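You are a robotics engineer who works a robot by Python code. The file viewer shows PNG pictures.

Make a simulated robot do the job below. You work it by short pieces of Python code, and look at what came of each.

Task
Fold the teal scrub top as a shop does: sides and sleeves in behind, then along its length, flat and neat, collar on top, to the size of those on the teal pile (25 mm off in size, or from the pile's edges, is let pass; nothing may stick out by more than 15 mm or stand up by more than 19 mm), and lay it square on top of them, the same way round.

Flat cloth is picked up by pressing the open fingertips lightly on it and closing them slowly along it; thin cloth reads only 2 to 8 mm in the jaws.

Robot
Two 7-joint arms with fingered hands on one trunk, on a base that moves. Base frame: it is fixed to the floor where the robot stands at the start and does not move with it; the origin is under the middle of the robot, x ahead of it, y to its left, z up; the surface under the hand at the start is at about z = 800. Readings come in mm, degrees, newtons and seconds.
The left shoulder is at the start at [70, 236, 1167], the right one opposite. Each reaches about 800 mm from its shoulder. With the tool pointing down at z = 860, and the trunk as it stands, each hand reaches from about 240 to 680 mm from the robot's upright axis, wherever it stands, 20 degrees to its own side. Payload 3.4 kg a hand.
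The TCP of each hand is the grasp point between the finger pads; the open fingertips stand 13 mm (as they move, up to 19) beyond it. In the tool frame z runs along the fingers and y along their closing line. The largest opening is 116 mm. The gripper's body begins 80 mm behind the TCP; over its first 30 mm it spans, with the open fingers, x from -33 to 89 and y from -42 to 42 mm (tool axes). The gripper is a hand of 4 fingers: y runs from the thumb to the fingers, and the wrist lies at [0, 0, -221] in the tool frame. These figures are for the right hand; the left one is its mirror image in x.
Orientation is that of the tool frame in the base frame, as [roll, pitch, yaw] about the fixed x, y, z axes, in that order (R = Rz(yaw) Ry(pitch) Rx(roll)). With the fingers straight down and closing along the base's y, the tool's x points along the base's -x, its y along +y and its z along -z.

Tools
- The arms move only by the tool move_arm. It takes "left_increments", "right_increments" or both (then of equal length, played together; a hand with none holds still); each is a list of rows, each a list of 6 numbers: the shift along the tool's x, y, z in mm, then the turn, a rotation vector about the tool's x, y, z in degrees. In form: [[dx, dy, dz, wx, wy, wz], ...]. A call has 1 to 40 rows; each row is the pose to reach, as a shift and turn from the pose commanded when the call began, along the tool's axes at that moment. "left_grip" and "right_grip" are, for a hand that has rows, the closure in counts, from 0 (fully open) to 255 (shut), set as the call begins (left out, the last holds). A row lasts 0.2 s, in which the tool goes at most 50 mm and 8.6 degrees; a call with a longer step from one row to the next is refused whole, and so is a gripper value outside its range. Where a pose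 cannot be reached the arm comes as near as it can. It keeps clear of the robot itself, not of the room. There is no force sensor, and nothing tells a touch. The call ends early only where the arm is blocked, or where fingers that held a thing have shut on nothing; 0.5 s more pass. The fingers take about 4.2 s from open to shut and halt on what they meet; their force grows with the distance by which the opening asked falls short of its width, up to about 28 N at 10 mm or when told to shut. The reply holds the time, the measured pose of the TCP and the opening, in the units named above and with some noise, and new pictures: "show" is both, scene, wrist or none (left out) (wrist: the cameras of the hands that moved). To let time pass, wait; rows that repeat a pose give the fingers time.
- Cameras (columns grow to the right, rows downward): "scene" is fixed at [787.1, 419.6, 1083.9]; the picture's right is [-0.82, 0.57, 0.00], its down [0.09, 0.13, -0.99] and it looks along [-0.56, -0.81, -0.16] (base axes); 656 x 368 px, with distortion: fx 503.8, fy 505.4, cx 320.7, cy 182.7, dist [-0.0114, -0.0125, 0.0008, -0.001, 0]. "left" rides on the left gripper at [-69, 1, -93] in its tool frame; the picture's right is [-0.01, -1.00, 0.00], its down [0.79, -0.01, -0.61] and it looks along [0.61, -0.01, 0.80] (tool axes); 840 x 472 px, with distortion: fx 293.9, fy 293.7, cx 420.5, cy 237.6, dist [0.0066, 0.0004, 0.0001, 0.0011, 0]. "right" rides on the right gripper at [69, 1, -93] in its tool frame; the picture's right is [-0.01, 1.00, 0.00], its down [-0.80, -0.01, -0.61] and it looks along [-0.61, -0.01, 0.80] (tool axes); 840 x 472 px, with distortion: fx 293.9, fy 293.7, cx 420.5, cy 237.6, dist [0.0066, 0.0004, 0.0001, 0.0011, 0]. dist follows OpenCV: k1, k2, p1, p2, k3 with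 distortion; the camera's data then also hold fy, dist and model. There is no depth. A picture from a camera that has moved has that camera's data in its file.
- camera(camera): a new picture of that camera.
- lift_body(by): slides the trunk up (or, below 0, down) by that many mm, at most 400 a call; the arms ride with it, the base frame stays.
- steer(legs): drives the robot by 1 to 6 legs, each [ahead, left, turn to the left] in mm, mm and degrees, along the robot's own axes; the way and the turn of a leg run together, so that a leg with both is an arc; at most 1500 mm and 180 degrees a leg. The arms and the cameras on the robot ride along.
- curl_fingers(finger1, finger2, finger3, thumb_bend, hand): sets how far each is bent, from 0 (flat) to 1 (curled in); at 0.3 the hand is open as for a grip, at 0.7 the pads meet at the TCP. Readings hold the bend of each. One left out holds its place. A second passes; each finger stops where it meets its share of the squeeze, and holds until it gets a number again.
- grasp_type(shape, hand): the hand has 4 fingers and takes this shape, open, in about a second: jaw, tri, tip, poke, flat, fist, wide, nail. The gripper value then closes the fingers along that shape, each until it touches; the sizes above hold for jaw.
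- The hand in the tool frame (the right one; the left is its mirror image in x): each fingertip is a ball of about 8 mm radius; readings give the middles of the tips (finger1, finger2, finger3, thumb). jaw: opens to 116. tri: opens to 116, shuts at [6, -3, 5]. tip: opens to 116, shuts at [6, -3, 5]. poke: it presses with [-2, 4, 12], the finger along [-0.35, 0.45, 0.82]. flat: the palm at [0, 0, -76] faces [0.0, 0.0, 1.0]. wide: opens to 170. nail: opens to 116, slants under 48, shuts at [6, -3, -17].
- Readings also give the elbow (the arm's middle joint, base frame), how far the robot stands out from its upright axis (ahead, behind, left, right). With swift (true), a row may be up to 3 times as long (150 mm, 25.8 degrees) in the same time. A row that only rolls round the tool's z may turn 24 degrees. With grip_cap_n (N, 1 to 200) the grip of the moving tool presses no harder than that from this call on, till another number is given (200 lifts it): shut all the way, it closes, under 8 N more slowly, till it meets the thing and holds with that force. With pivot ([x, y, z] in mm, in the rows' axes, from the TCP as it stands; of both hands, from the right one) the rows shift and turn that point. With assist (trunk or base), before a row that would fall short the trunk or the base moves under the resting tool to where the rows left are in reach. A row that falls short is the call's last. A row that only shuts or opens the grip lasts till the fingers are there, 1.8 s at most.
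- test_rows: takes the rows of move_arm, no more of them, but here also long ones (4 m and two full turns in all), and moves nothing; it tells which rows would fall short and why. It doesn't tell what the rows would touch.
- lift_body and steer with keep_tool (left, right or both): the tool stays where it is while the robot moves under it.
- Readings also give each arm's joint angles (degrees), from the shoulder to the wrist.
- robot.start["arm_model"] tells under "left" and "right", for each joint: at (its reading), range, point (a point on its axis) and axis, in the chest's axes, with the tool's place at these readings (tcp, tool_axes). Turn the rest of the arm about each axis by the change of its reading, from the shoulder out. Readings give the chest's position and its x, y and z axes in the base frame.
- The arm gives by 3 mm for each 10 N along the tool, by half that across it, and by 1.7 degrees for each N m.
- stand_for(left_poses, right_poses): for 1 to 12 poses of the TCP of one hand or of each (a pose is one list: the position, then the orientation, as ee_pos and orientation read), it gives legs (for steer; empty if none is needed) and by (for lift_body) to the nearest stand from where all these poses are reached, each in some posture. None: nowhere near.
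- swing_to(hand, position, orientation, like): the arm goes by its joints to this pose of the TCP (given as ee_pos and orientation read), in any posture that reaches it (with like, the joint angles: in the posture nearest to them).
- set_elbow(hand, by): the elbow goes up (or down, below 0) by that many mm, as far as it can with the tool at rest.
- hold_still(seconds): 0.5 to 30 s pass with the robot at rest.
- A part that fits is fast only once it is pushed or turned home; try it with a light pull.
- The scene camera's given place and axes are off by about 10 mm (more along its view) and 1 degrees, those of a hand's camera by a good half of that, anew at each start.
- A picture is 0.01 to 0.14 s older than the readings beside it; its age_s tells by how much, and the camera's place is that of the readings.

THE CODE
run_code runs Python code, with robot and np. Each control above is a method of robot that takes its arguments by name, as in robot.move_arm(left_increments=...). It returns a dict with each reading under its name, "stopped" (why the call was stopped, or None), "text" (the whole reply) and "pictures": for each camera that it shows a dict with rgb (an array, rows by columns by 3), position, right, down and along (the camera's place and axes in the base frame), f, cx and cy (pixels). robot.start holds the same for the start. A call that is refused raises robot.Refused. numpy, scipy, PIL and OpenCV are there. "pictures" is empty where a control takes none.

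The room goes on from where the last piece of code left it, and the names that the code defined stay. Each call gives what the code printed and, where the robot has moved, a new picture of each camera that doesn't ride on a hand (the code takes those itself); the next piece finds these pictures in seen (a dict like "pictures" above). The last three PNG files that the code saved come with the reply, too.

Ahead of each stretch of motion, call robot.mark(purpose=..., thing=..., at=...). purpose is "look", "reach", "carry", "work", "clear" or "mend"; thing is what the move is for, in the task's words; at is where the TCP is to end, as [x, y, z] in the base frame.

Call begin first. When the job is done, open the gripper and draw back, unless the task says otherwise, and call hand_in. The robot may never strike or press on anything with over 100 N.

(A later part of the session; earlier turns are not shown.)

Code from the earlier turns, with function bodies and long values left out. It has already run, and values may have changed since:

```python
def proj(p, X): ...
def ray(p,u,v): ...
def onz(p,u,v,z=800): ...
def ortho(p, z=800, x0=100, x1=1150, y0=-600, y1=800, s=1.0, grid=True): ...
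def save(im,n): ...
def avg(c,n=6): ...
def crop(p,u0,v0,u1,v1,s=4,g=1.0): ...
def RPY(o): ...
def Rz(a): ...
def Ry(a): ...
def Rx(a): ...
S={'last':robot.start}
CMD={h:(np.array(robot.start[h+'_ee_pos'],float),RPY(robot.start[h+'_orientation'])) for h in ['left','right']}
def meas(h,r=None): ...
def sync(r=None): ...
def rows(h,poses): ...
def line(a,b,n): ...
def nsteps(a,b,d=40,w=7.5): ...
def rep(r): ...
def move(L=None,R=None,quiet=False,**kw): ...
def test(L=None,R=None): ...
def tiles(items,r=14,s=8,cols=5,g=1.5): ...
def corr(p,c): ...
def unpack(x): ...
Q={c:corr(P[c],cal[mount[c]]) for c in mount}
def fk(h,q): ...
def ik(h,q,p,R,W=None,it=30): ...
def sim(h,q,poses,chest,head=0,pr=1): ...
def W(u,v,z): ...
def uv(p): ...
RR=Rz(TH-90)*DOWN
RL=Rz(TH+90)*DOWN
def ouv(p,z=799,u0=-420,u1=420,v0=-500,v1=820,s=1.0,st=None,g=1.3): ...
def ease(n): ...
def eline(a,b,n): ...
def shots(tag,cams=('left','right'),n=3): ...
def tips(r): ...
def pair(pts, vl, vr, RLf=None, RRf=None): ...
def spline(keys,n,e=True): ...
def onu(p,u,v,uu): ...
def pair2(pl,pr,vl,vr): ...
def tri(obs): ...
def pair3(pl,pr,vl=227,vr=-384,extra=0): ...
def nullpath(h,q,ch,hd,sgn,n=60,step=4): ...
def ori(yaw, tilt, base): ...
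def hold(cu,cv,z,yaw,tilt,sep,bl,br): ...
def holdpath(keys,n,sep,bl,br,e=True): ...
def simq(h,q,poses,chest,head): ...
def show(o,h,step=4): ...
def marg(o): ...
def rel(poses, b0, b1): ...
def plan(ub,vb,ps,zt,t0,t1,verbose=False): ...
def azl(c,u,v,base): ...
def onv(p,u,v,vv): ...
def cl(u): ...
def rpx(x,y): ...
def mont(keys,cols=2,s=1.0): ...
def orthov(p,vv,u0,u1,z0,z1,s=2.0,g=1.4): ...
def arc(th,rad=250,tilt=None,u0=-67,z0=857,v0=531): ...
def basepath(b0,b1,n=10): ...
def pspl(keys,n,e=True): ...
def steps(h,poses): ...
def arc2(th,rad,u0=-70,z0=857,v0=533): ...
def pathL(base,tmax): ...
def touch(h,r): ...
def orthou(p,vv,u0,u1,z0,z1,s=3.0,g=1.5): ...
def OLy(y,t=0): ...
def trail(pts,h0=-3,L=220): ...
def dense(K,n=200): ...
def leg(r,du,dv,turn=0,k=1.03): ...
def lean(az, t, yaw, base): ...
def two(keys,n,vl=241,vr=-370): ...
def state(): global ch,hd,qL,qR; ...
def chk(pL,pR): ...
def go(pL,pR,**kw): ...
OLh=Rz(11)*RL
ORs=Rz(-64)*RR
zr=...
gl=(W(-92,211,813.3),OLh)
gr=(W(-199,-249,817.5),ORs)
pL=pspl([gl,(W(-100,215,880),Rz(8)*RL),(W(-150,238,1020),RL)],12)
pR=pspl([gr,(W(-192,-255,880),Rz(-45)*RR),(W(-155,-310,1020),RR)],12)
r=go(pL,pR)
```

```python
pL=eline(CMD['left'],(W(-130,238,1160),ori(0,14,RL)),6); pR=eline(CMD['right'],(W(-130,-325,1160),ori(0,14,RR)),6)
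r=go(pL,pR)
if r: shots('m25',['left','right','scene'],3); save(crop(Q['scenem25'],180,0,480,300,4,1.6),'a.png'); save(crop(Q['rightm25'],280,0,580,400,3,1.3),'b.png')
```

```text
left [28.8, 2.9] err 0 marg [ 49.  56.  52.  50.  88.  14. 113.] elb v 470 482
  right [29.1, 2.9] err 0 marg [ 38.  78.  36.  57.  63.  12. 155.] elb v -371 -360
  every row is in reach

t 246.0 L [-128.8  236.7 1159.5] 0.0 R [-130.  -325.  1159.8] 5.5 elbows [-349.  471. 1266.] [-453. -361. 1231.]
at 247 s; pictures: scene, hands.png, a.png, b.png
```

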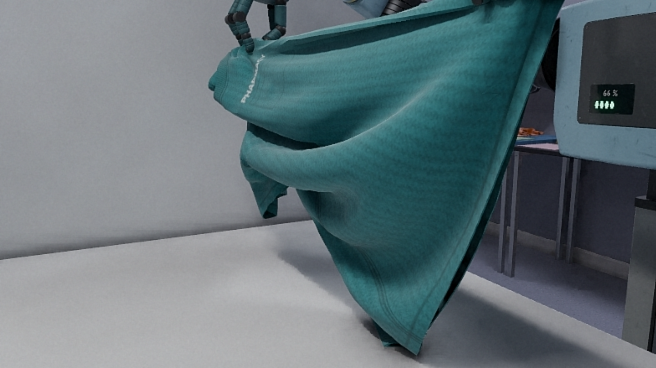

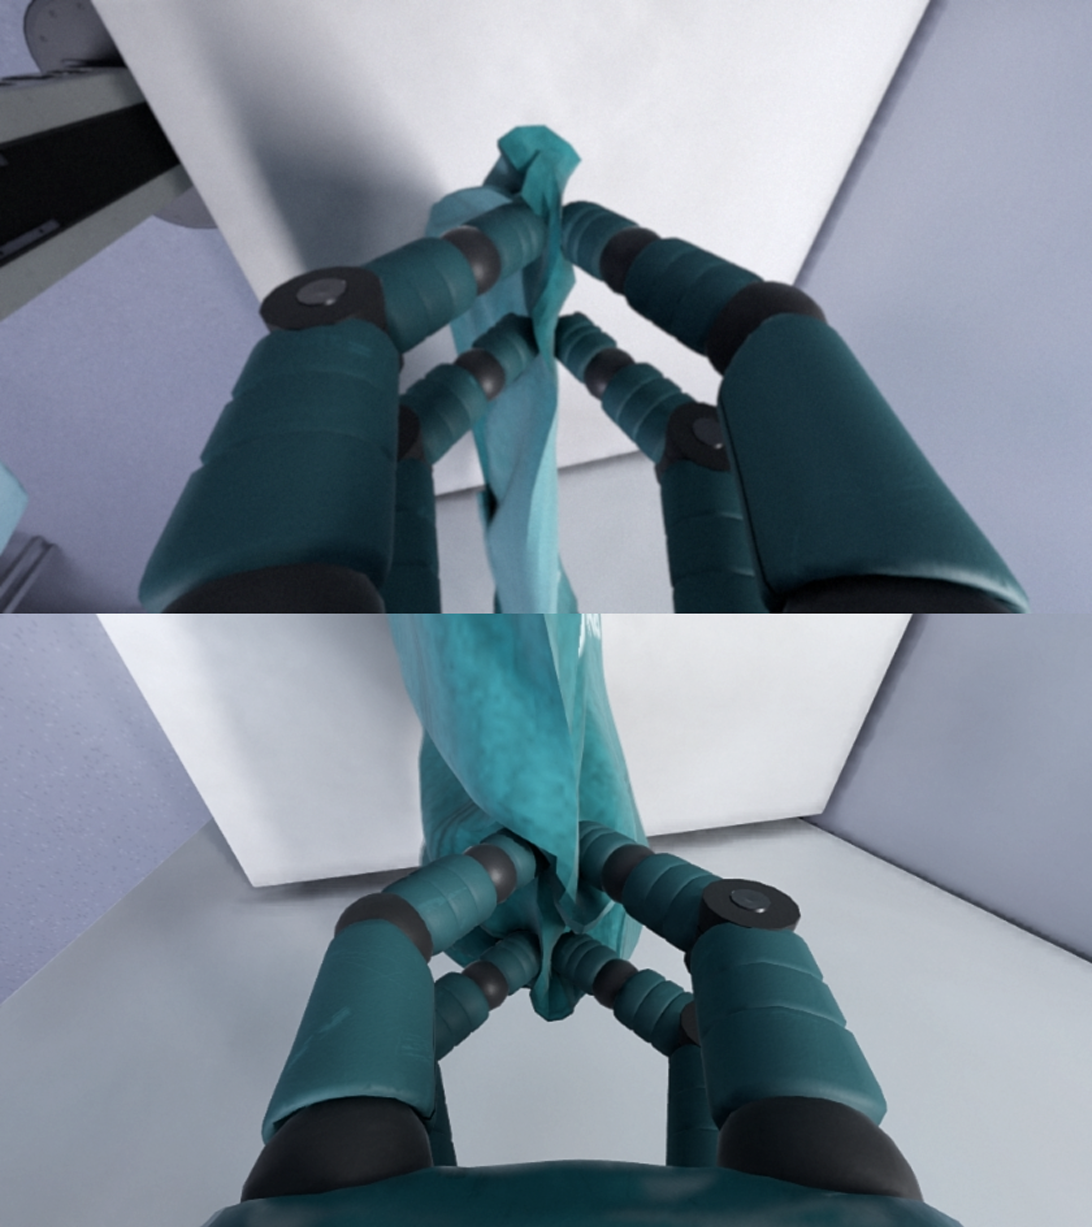

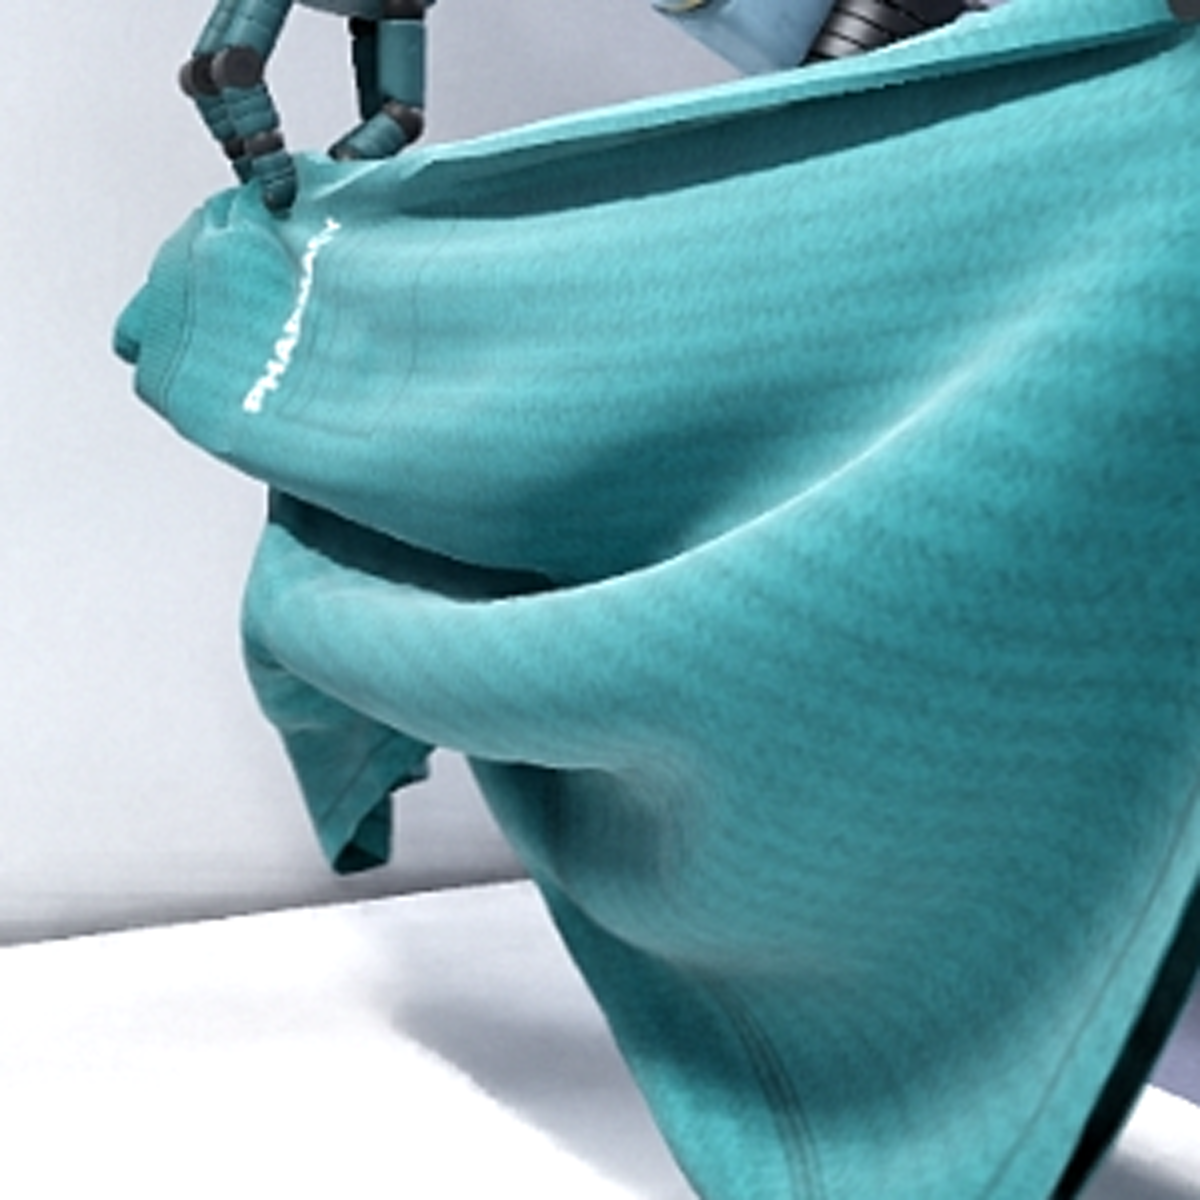

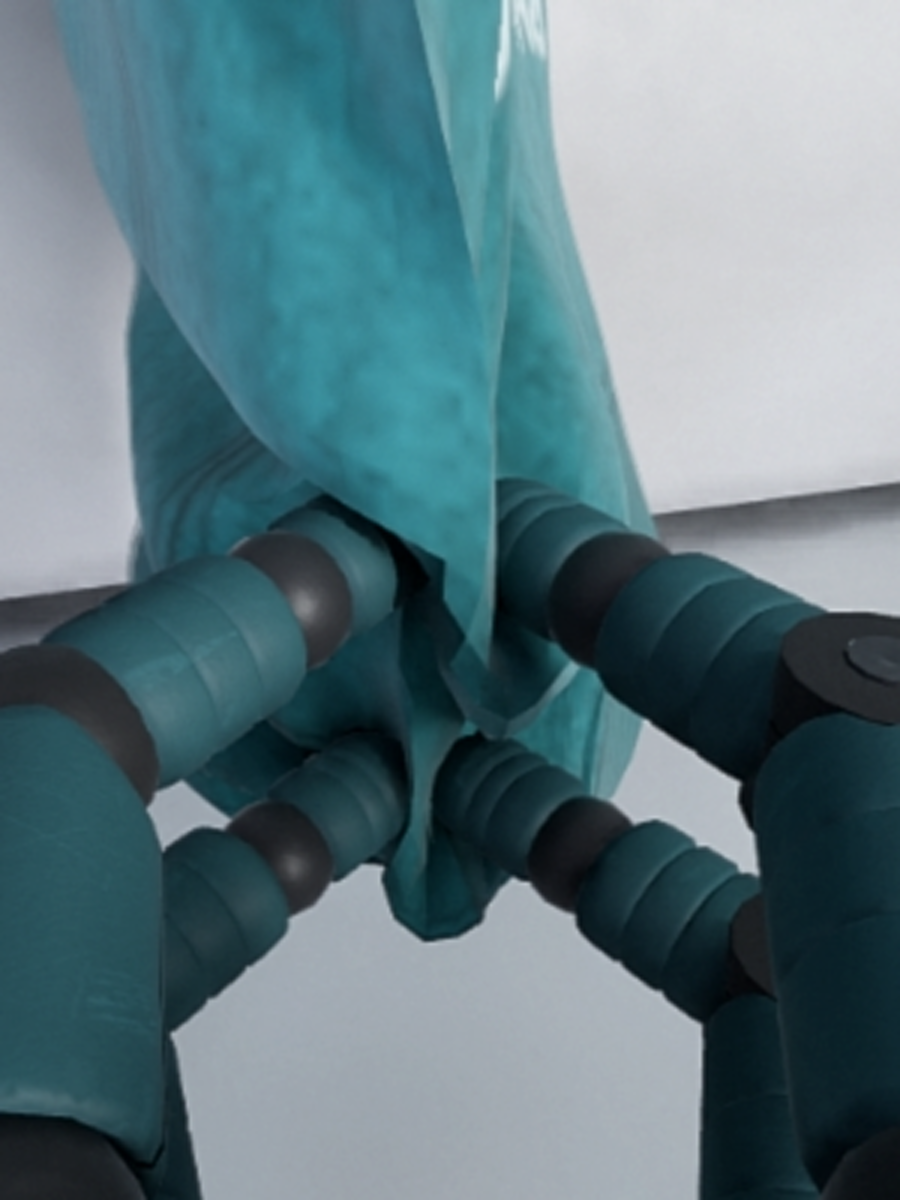

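```python
r=robot.curl_fingers(finger1=0.8,finger2=0.56,finger3=0.56,thumb_bend=0.8,hand='right'); S['last']=r; print(r['stopped']); tips(r)
shots('m26',['left','right','scene'],2)
```

```text
None
    left uv [-128.8  236.8 1159.3] cmd [-130.  238. 1160.] tipz [1152.8 1150.9 1154.8 1155.4] tips [[10.6, 4.1], [13.3, 5.3], [-4.0, 5.6], [-4.5, 5.1]] open 0.0 [0.68, 0.67, 0.71, 0.7]
    right uv [-130.1 -325.  1159.6] cmd [-130. -325. 1160.] tipz [1157.5 1160.9 1148.9 1155.5] tips [[11.7, 5.0], [27.1, 5.4], [-27.5, 4.2], [-5.5, 2.8]] open 1.9 [0.67, 0.57, 0.56, 0.74]
at 252 s; pictures: scene, hands.png
```

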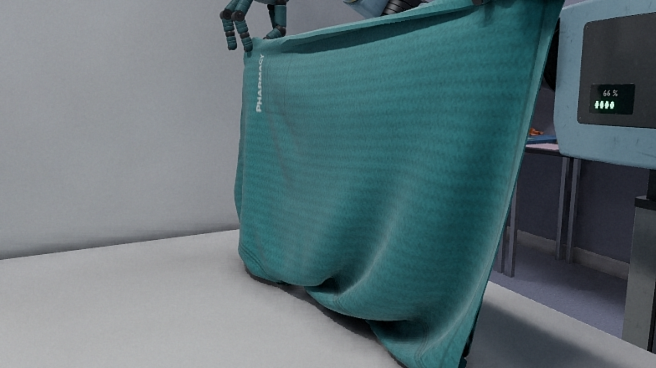

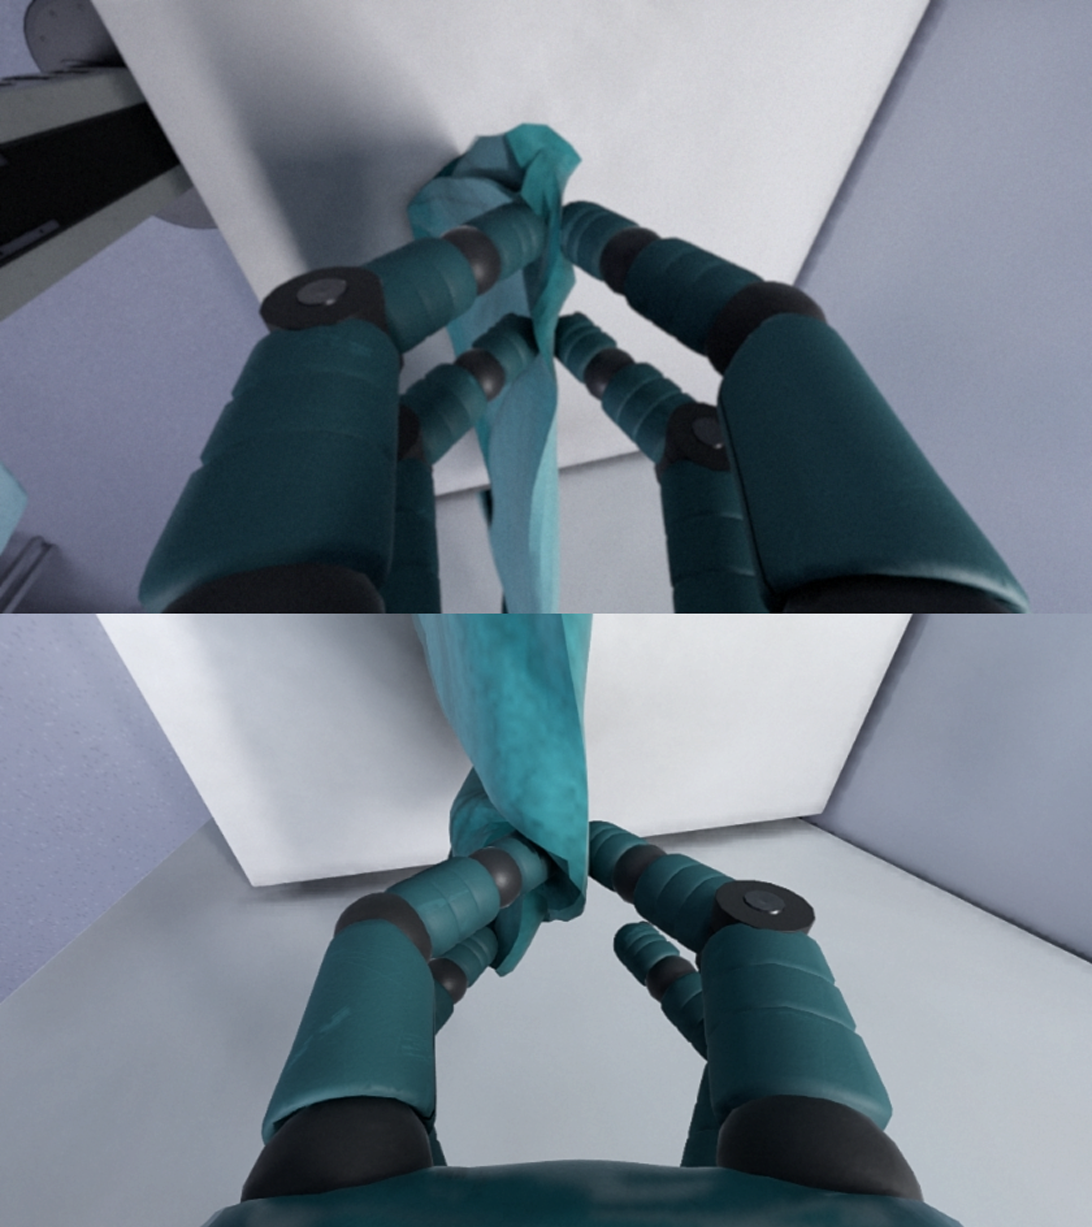

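```python
robot.mark(purpose="mend",thing="teal scrub top",at=[round(float(x),1) for x in W(-40,245,1345)])
r=robot.lift_body(by=80); S['last']=r; sync(r)
pL=eline(CMD['left'],(W(-40,245,1345),ori(0,40,RL)),8); pR=eline(CMD['right'],(W(-40,-330,1335),ori(0,40,RR)),8)
r=go(pL,pR)
if r: shots('m27',['left','right','scene'],3); save(crop(Q['scenem27'],130,0,560,368,3,1.6),'a.png')
```

```text
left [21.4, 4.0] err 0 marg [ 42.  52.  57.  57.  72.  15. 116.] elb v 452 468
  right [20.3, 4.0] err 0 marg [ 36.  81.  42.  64.  65.  13. 160.] elb v -359 -342
  every row is in reach

t 256.4 L [ -40.7  245.  1346.5] 0.0 R [ -39.9 -329.5 1336.6] 1.9 elbows [-359.  455. 1375.] [-433. -343. 1330.]
at 258 s; pictures: scene, hands.png, a.png
```

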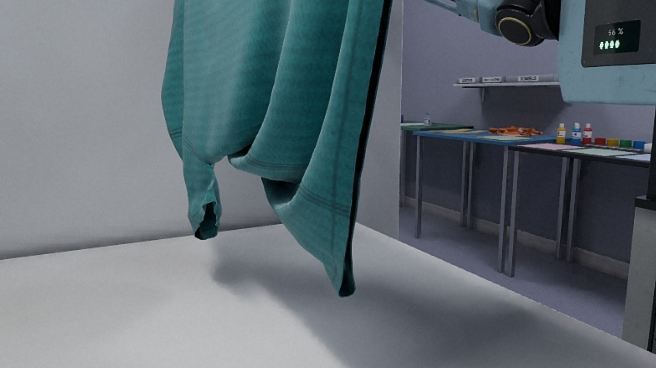

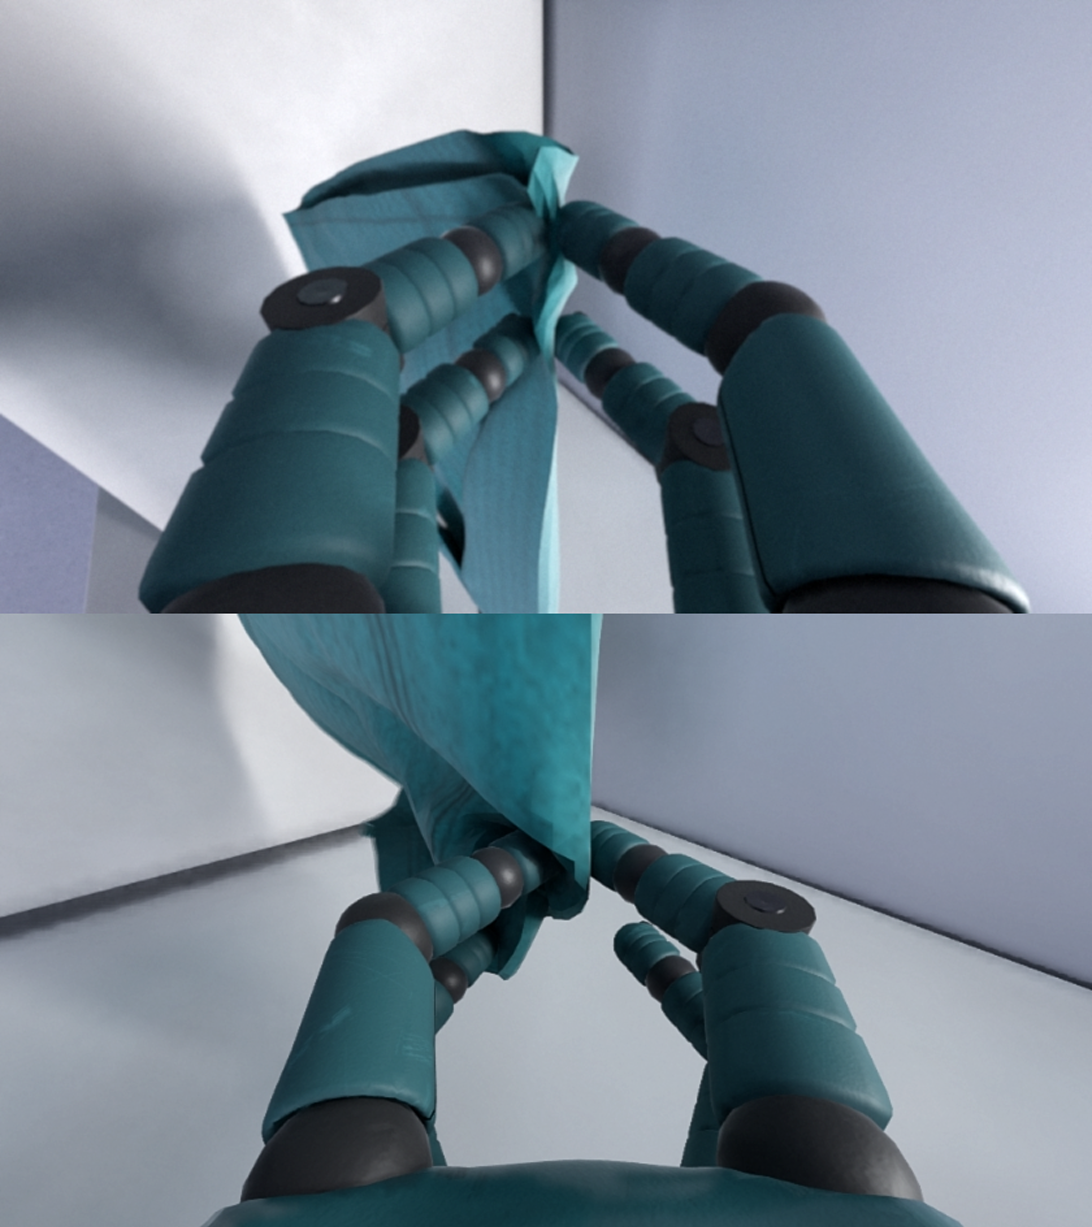

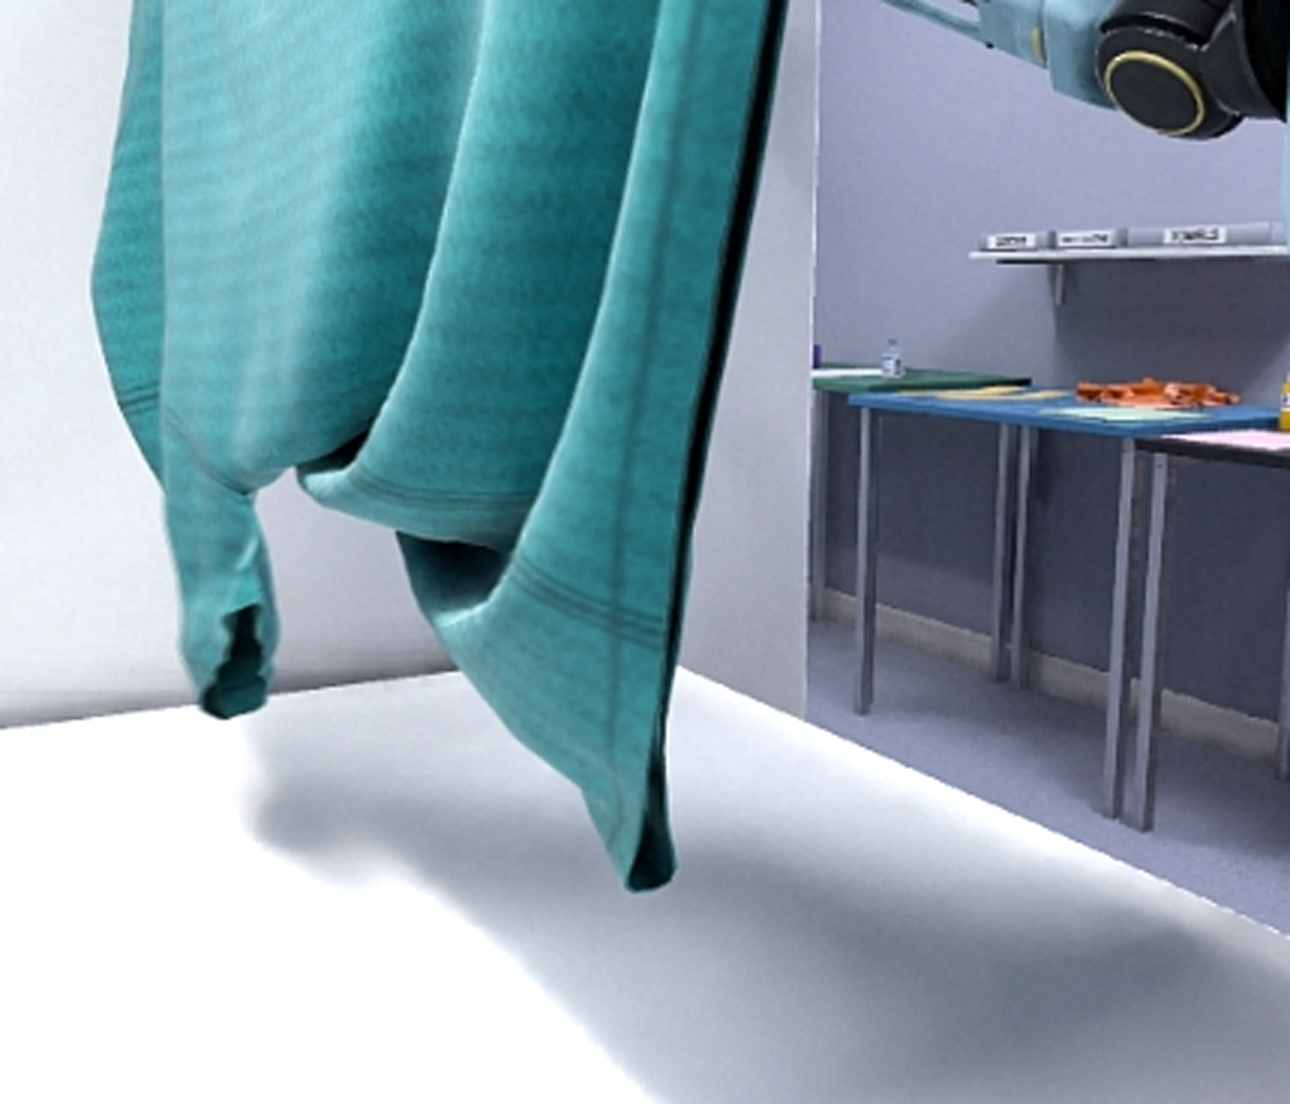

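```python
sc=Q['scenem27']
for nm,px in [('hem bottom',(347,296)),('seam',(345,210)),('sleeve bottom',(205,238)),('armhole',(178,135)),('left bulge',(161,95))]:
    for uu in [-40,-70]: print(nm,uu,np.round(uv(onu(sc,px[0],px[1],uu)) if False else onu(sc,px[0],px[1],uu)))
```

```text
hem bottom -40 [-40. 165. 911.]
hem bottom -70 [-70. 112. 886.]
seam -40 [-40. 161. 985.]
seam -70 [-70. 107. 970.]
sleeve bottom -40 [ -40. -350.  828.]
sleeve bottom -70 [ -70. -482.  789.]
armhole -40 [ -40. -551.  996.]
armhole -70 [ -70. -713.  983.]
left bulge -40 [ -40. -737. 1077.]
left bulge -70 [ -70. -928. 1076.]
at 258 s; pictures: none, as the robot has not moved
```

```python
robot.mark(purpose="mend",thing="teal scrub top",at=[round(float(x),1) for x in W(-385,245,845)])
def two2(kl,kr,n,vl,vr):
    a=spline(kl,n); b=spline(kr,n)
    return [(W(p[0],vl,p[1]),ori(0,p[2],RL)) for p in a],[(W(p[0],vr,p[1]),ori(0,p[2],RR)) for p in b]
kl=[(-40,1345,40),(35,1315,50),(40,1270,46),(-40,1185,32),(-160,1070,15),(-270,960,2),(-345,880,-4),(-372,845,-5)]
kr=[(-40,1335,40),(35,1330,52),(30,1300,48),(-45,1225,36),(-165,1110,19),(-275,1000,5),(-352,905,-3),(-378,850,-5)]
pL,pR=two2(kl,kr,26,245,-330)
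print(chk(pL,pR))
```

```text
left [36.3, 4.0] err 0 marg [44. 50. 27.  9. 51. 30. 79.] elb v 446 533
  right [34.4, 4.9] err 0 marg [ 41.  34.  16.  18.  71.  24. 153.] elb v -400 -331
  every row is in reach

True
at 258 s; pictures: scene
```

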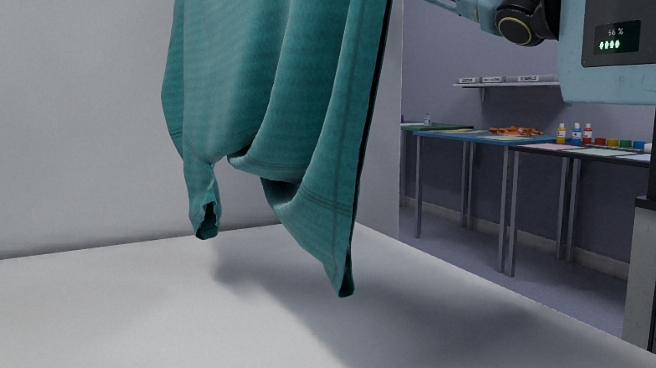

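```python
r=go(pL,pR)
if r: shots('m28',['left','right','scene'],3); save(crop(Q['scenem28'],130,120,656,368,2.5,1.6),'a.png')
```

```text
left [36.3, 4.0] err 0 marg [44. 50. 27.  9. 51. 30. 79.] elb v 446 533
  right [34.4, 4.9] err 0 marg [ 41.  34.  16.  18.  71.  24. 153.] elb v -400 -331
  every row is in reach

t 264.1 L [-372.1  246.1  845.9] 0.0 R [-377.8 -329.1  850.3] 1.9 elbows [-353.  527. 1187.] [-635. -388. 1192.]
at 264 s; pictures: scene, hands.png, a.png
```

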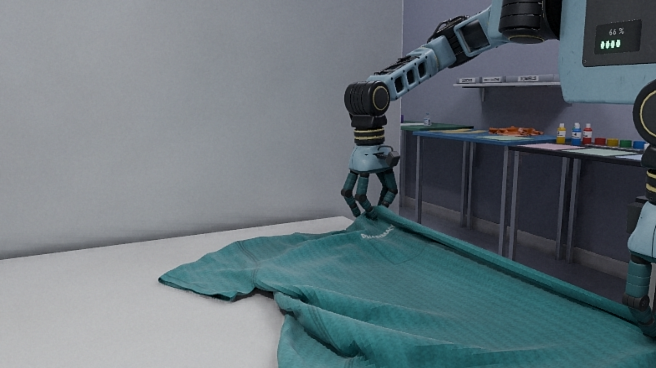

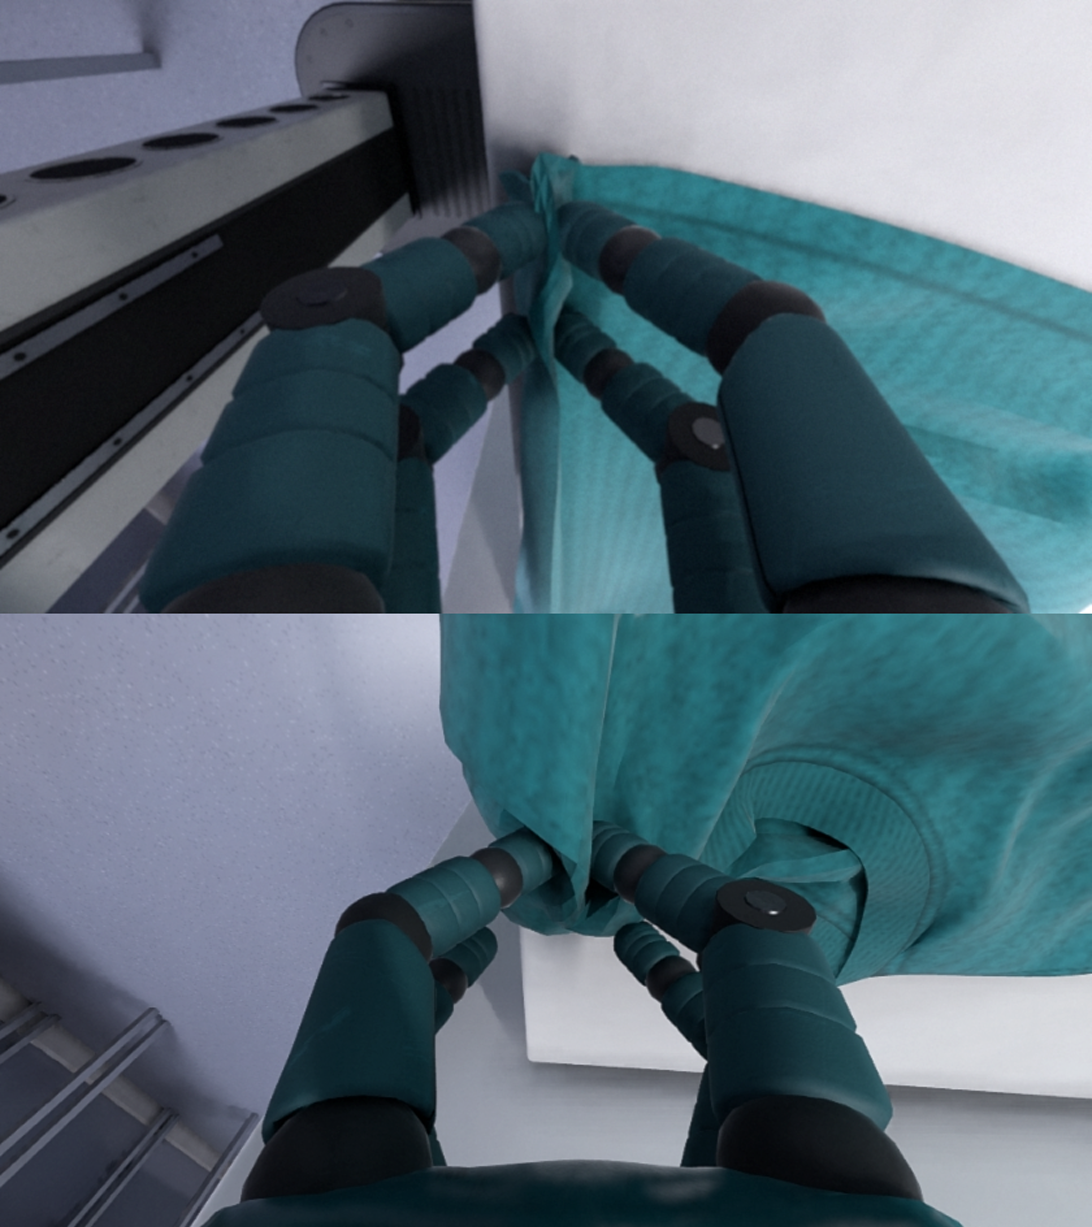

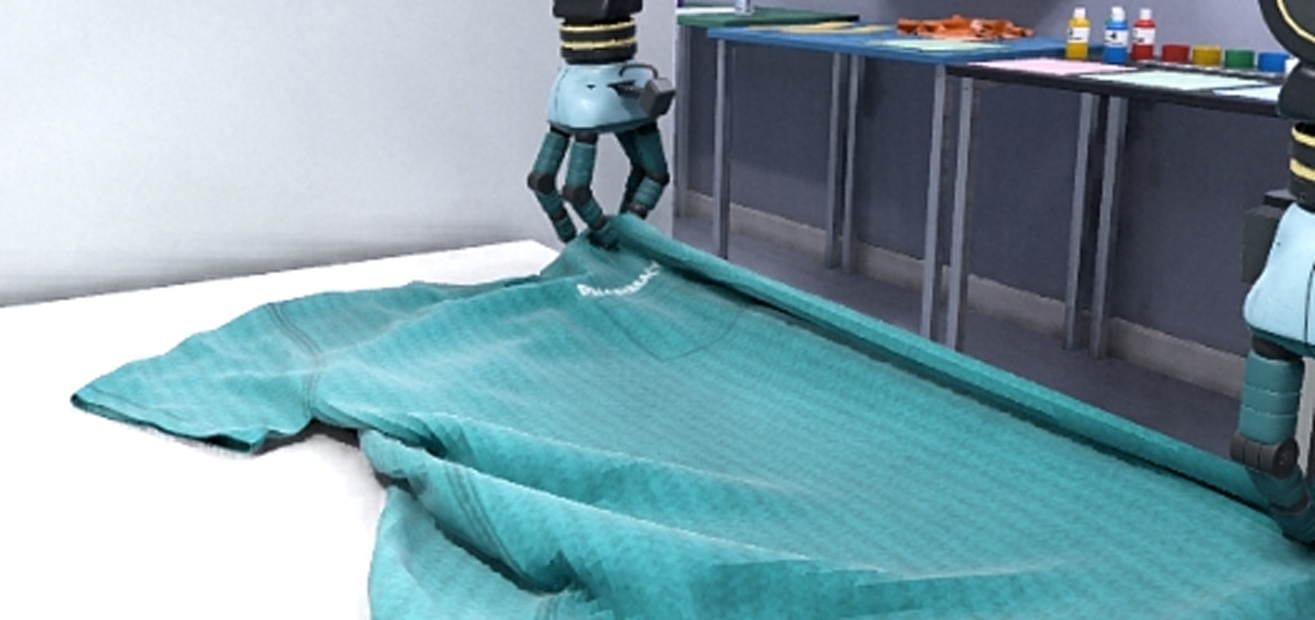

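```python
a=(W(-368,245,832),ori(0,-3,RL)); b=(W(-374,-330,838),ori(0,-3,RR))
r=move([a],[b],quiet=True); r=move([a],[b],quiet=True,left_grip=158,right_grip=158); print(r['left_opening'],r['right_opening'])
robot.mark(purpose="mend",thing="teal scrub top",at=[round(float(x),1) for x in W(-100,180,817)])
pL=pspl([a,(W(-368,245,885),RL),(W(-200,190,1010),lean(90,8,0,RL))],11); pR=pspl([b,(W(-372,-330,890),RR),(W(-200,-290,1010),lean(90,12,0,RR))],11)
r=go(pL,pR)
if r:
    shots('m29',['left','right','scene'],3)
    a_=ouv(Q['leftm29'],808,-420,140,-450,330,1.4,g=1.4); save(a_,'a.png')
```

```text
45.6 44.6
  left [33.5, 1.2] err 0 marg [68. 49. 26.  1. 48. 25. 75.] elb v 442 533
  right [32.6, 1.7] err 0 marg [ 65.  30.  25.  14.  60.  27. 154.] elb v -400 -381
  every row is in reach

t 268.9 L [-201.2  191.2 1011.1] 45.2 R [-199.9 -289.4 1011.1] 44.1 elbows [-308.  447. 1269.] [-502. -394. 1227.]
at 269 s; pictures: scene, hands.png, a.png
```

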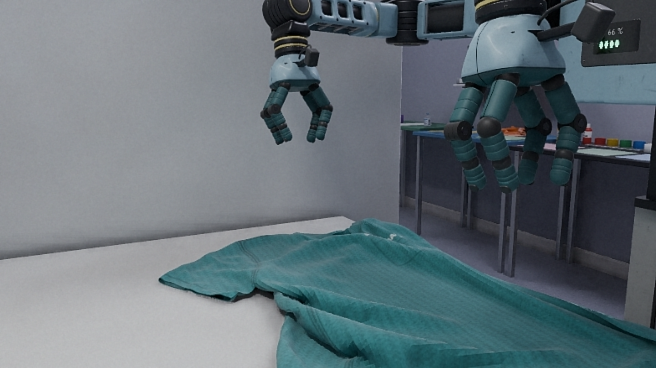

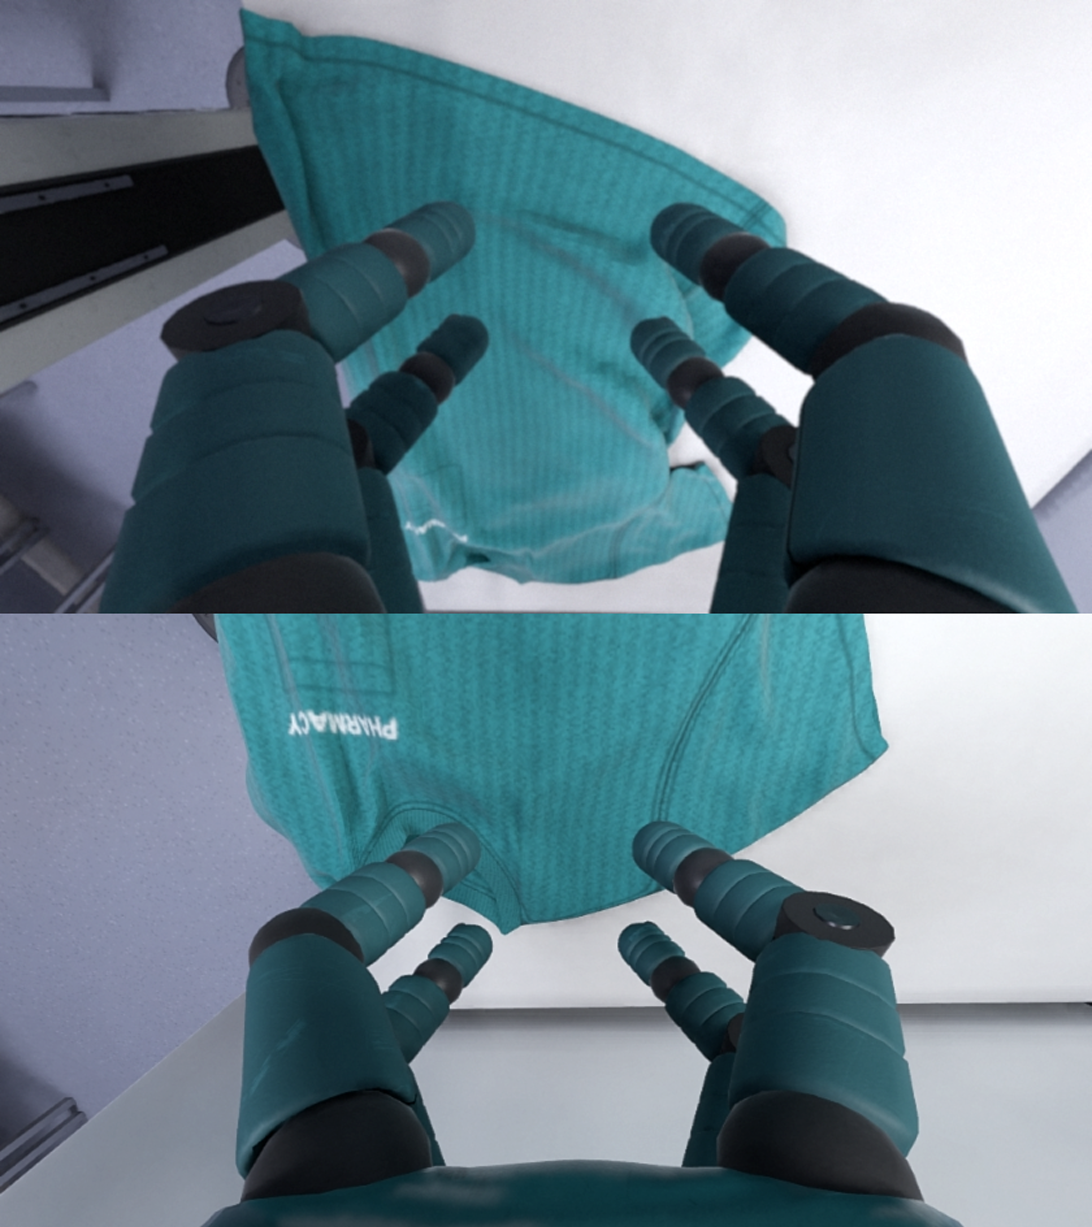

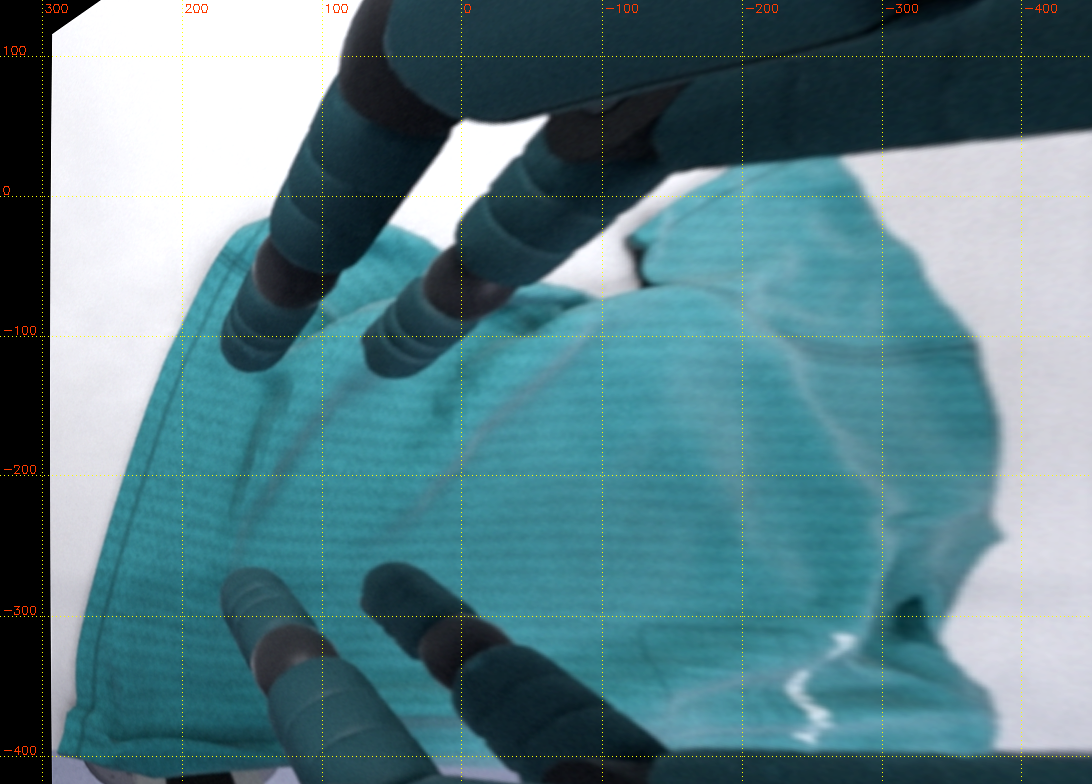

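```python
save(ouv(Q['rightm29'],807,-330,60,-430,-200,3.5,g=1.4),'a.png')
save(ouv(Q['leftm29'],808,-160,40,80,240,5,g=1.4),'b.png')
```

```text
at 269 s; pictures: a.png, b.png
```

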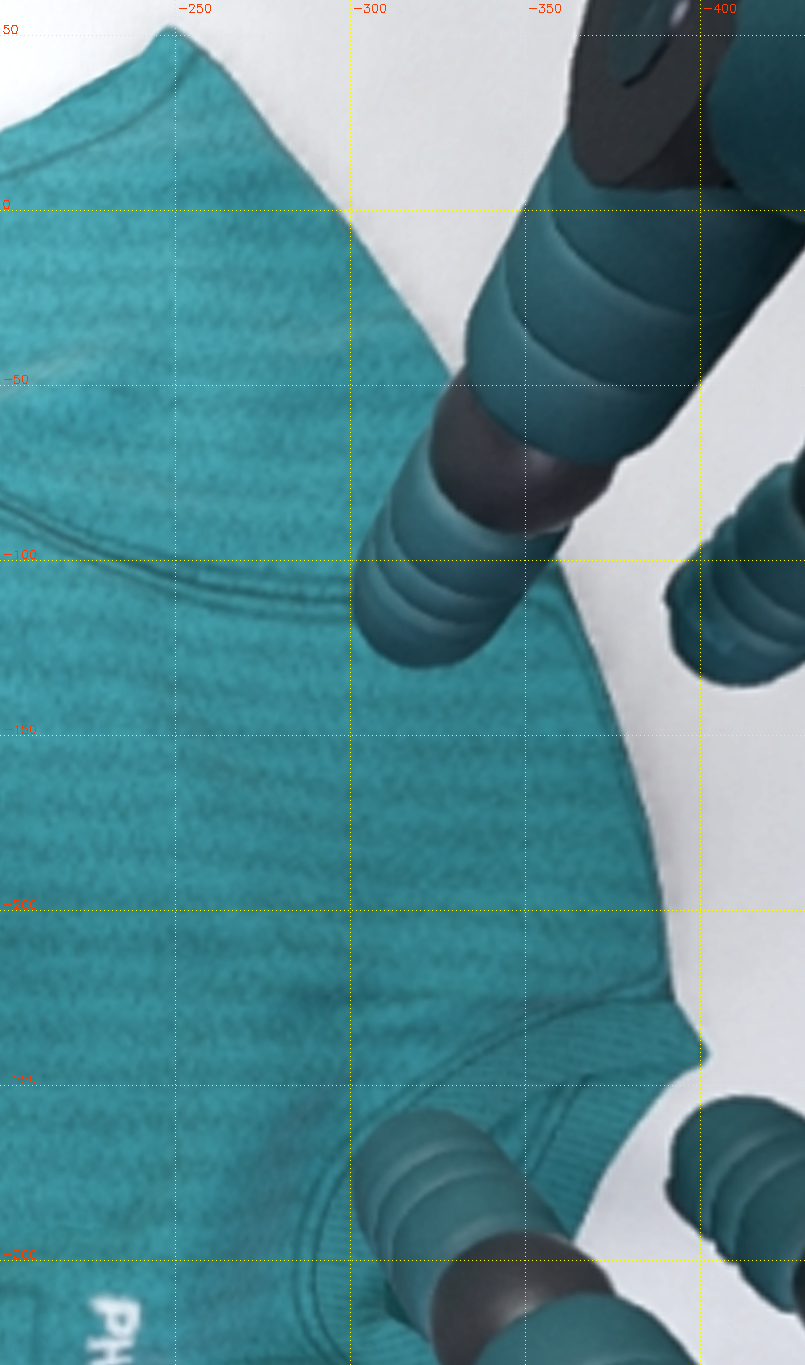

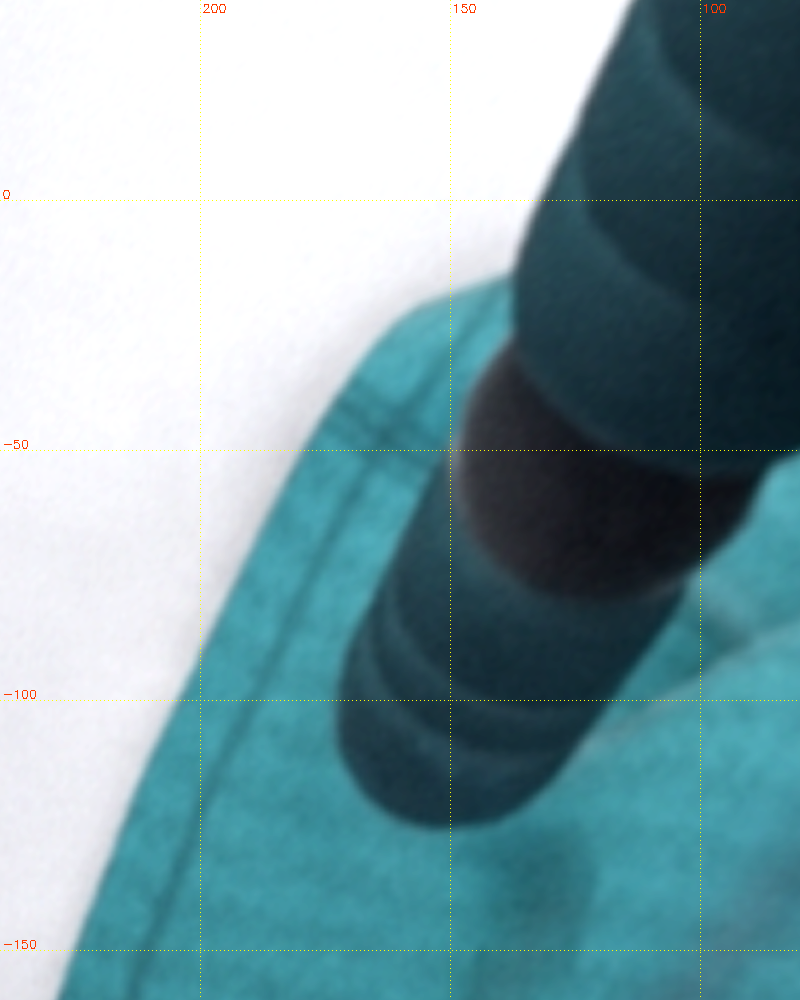

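```python
robot.mark(purpose="mend",thing="teal scrub top",at=[round(float(x),1) for x in W(-57,146,816)])
OLh=Rz(-27)*RL; ORs=Rz(-4)*RR
pL=pspl([CMD['left'],(W(-70,146,900),OLh),(W(-57,144,860),OLh)],9); pR=pspl([CMD['right'],(W(-175,-348,890),ORs),(W(-173,-351,850),ORs)],9)
r=go(pL,pR,left_grip=168,right_grip=156)
if r:
    shots('m30',['left','right'],3)
    save(ouv(Q['leftm30'],810,-140,30,60,220,5,g=1.4),'a.png'); save(ouv(Q['rightm30'],806,-270,-80,-430,-280,5,g=1.4),'b.png')
```

```text
left [30.2, 4.8] err 0 marg [ 69.  24.  44.  41.  77.  26. 102.] elb v 321 434
  right [24.0, 2.3] err 0 marg [ 69.  65.  34.  46.  62.  30. 156.] elb v -393 -376
  every row is in reach

t 271.9 L [-57.3 143.9 860.5] 39.5 R [-172.4 -350.2  850.6] 44.1 elbows [-290.  328. 1167.] [-450. -377. 1205.]
at 272 s; pictures: scene, hands.png, a.png, b.png
```

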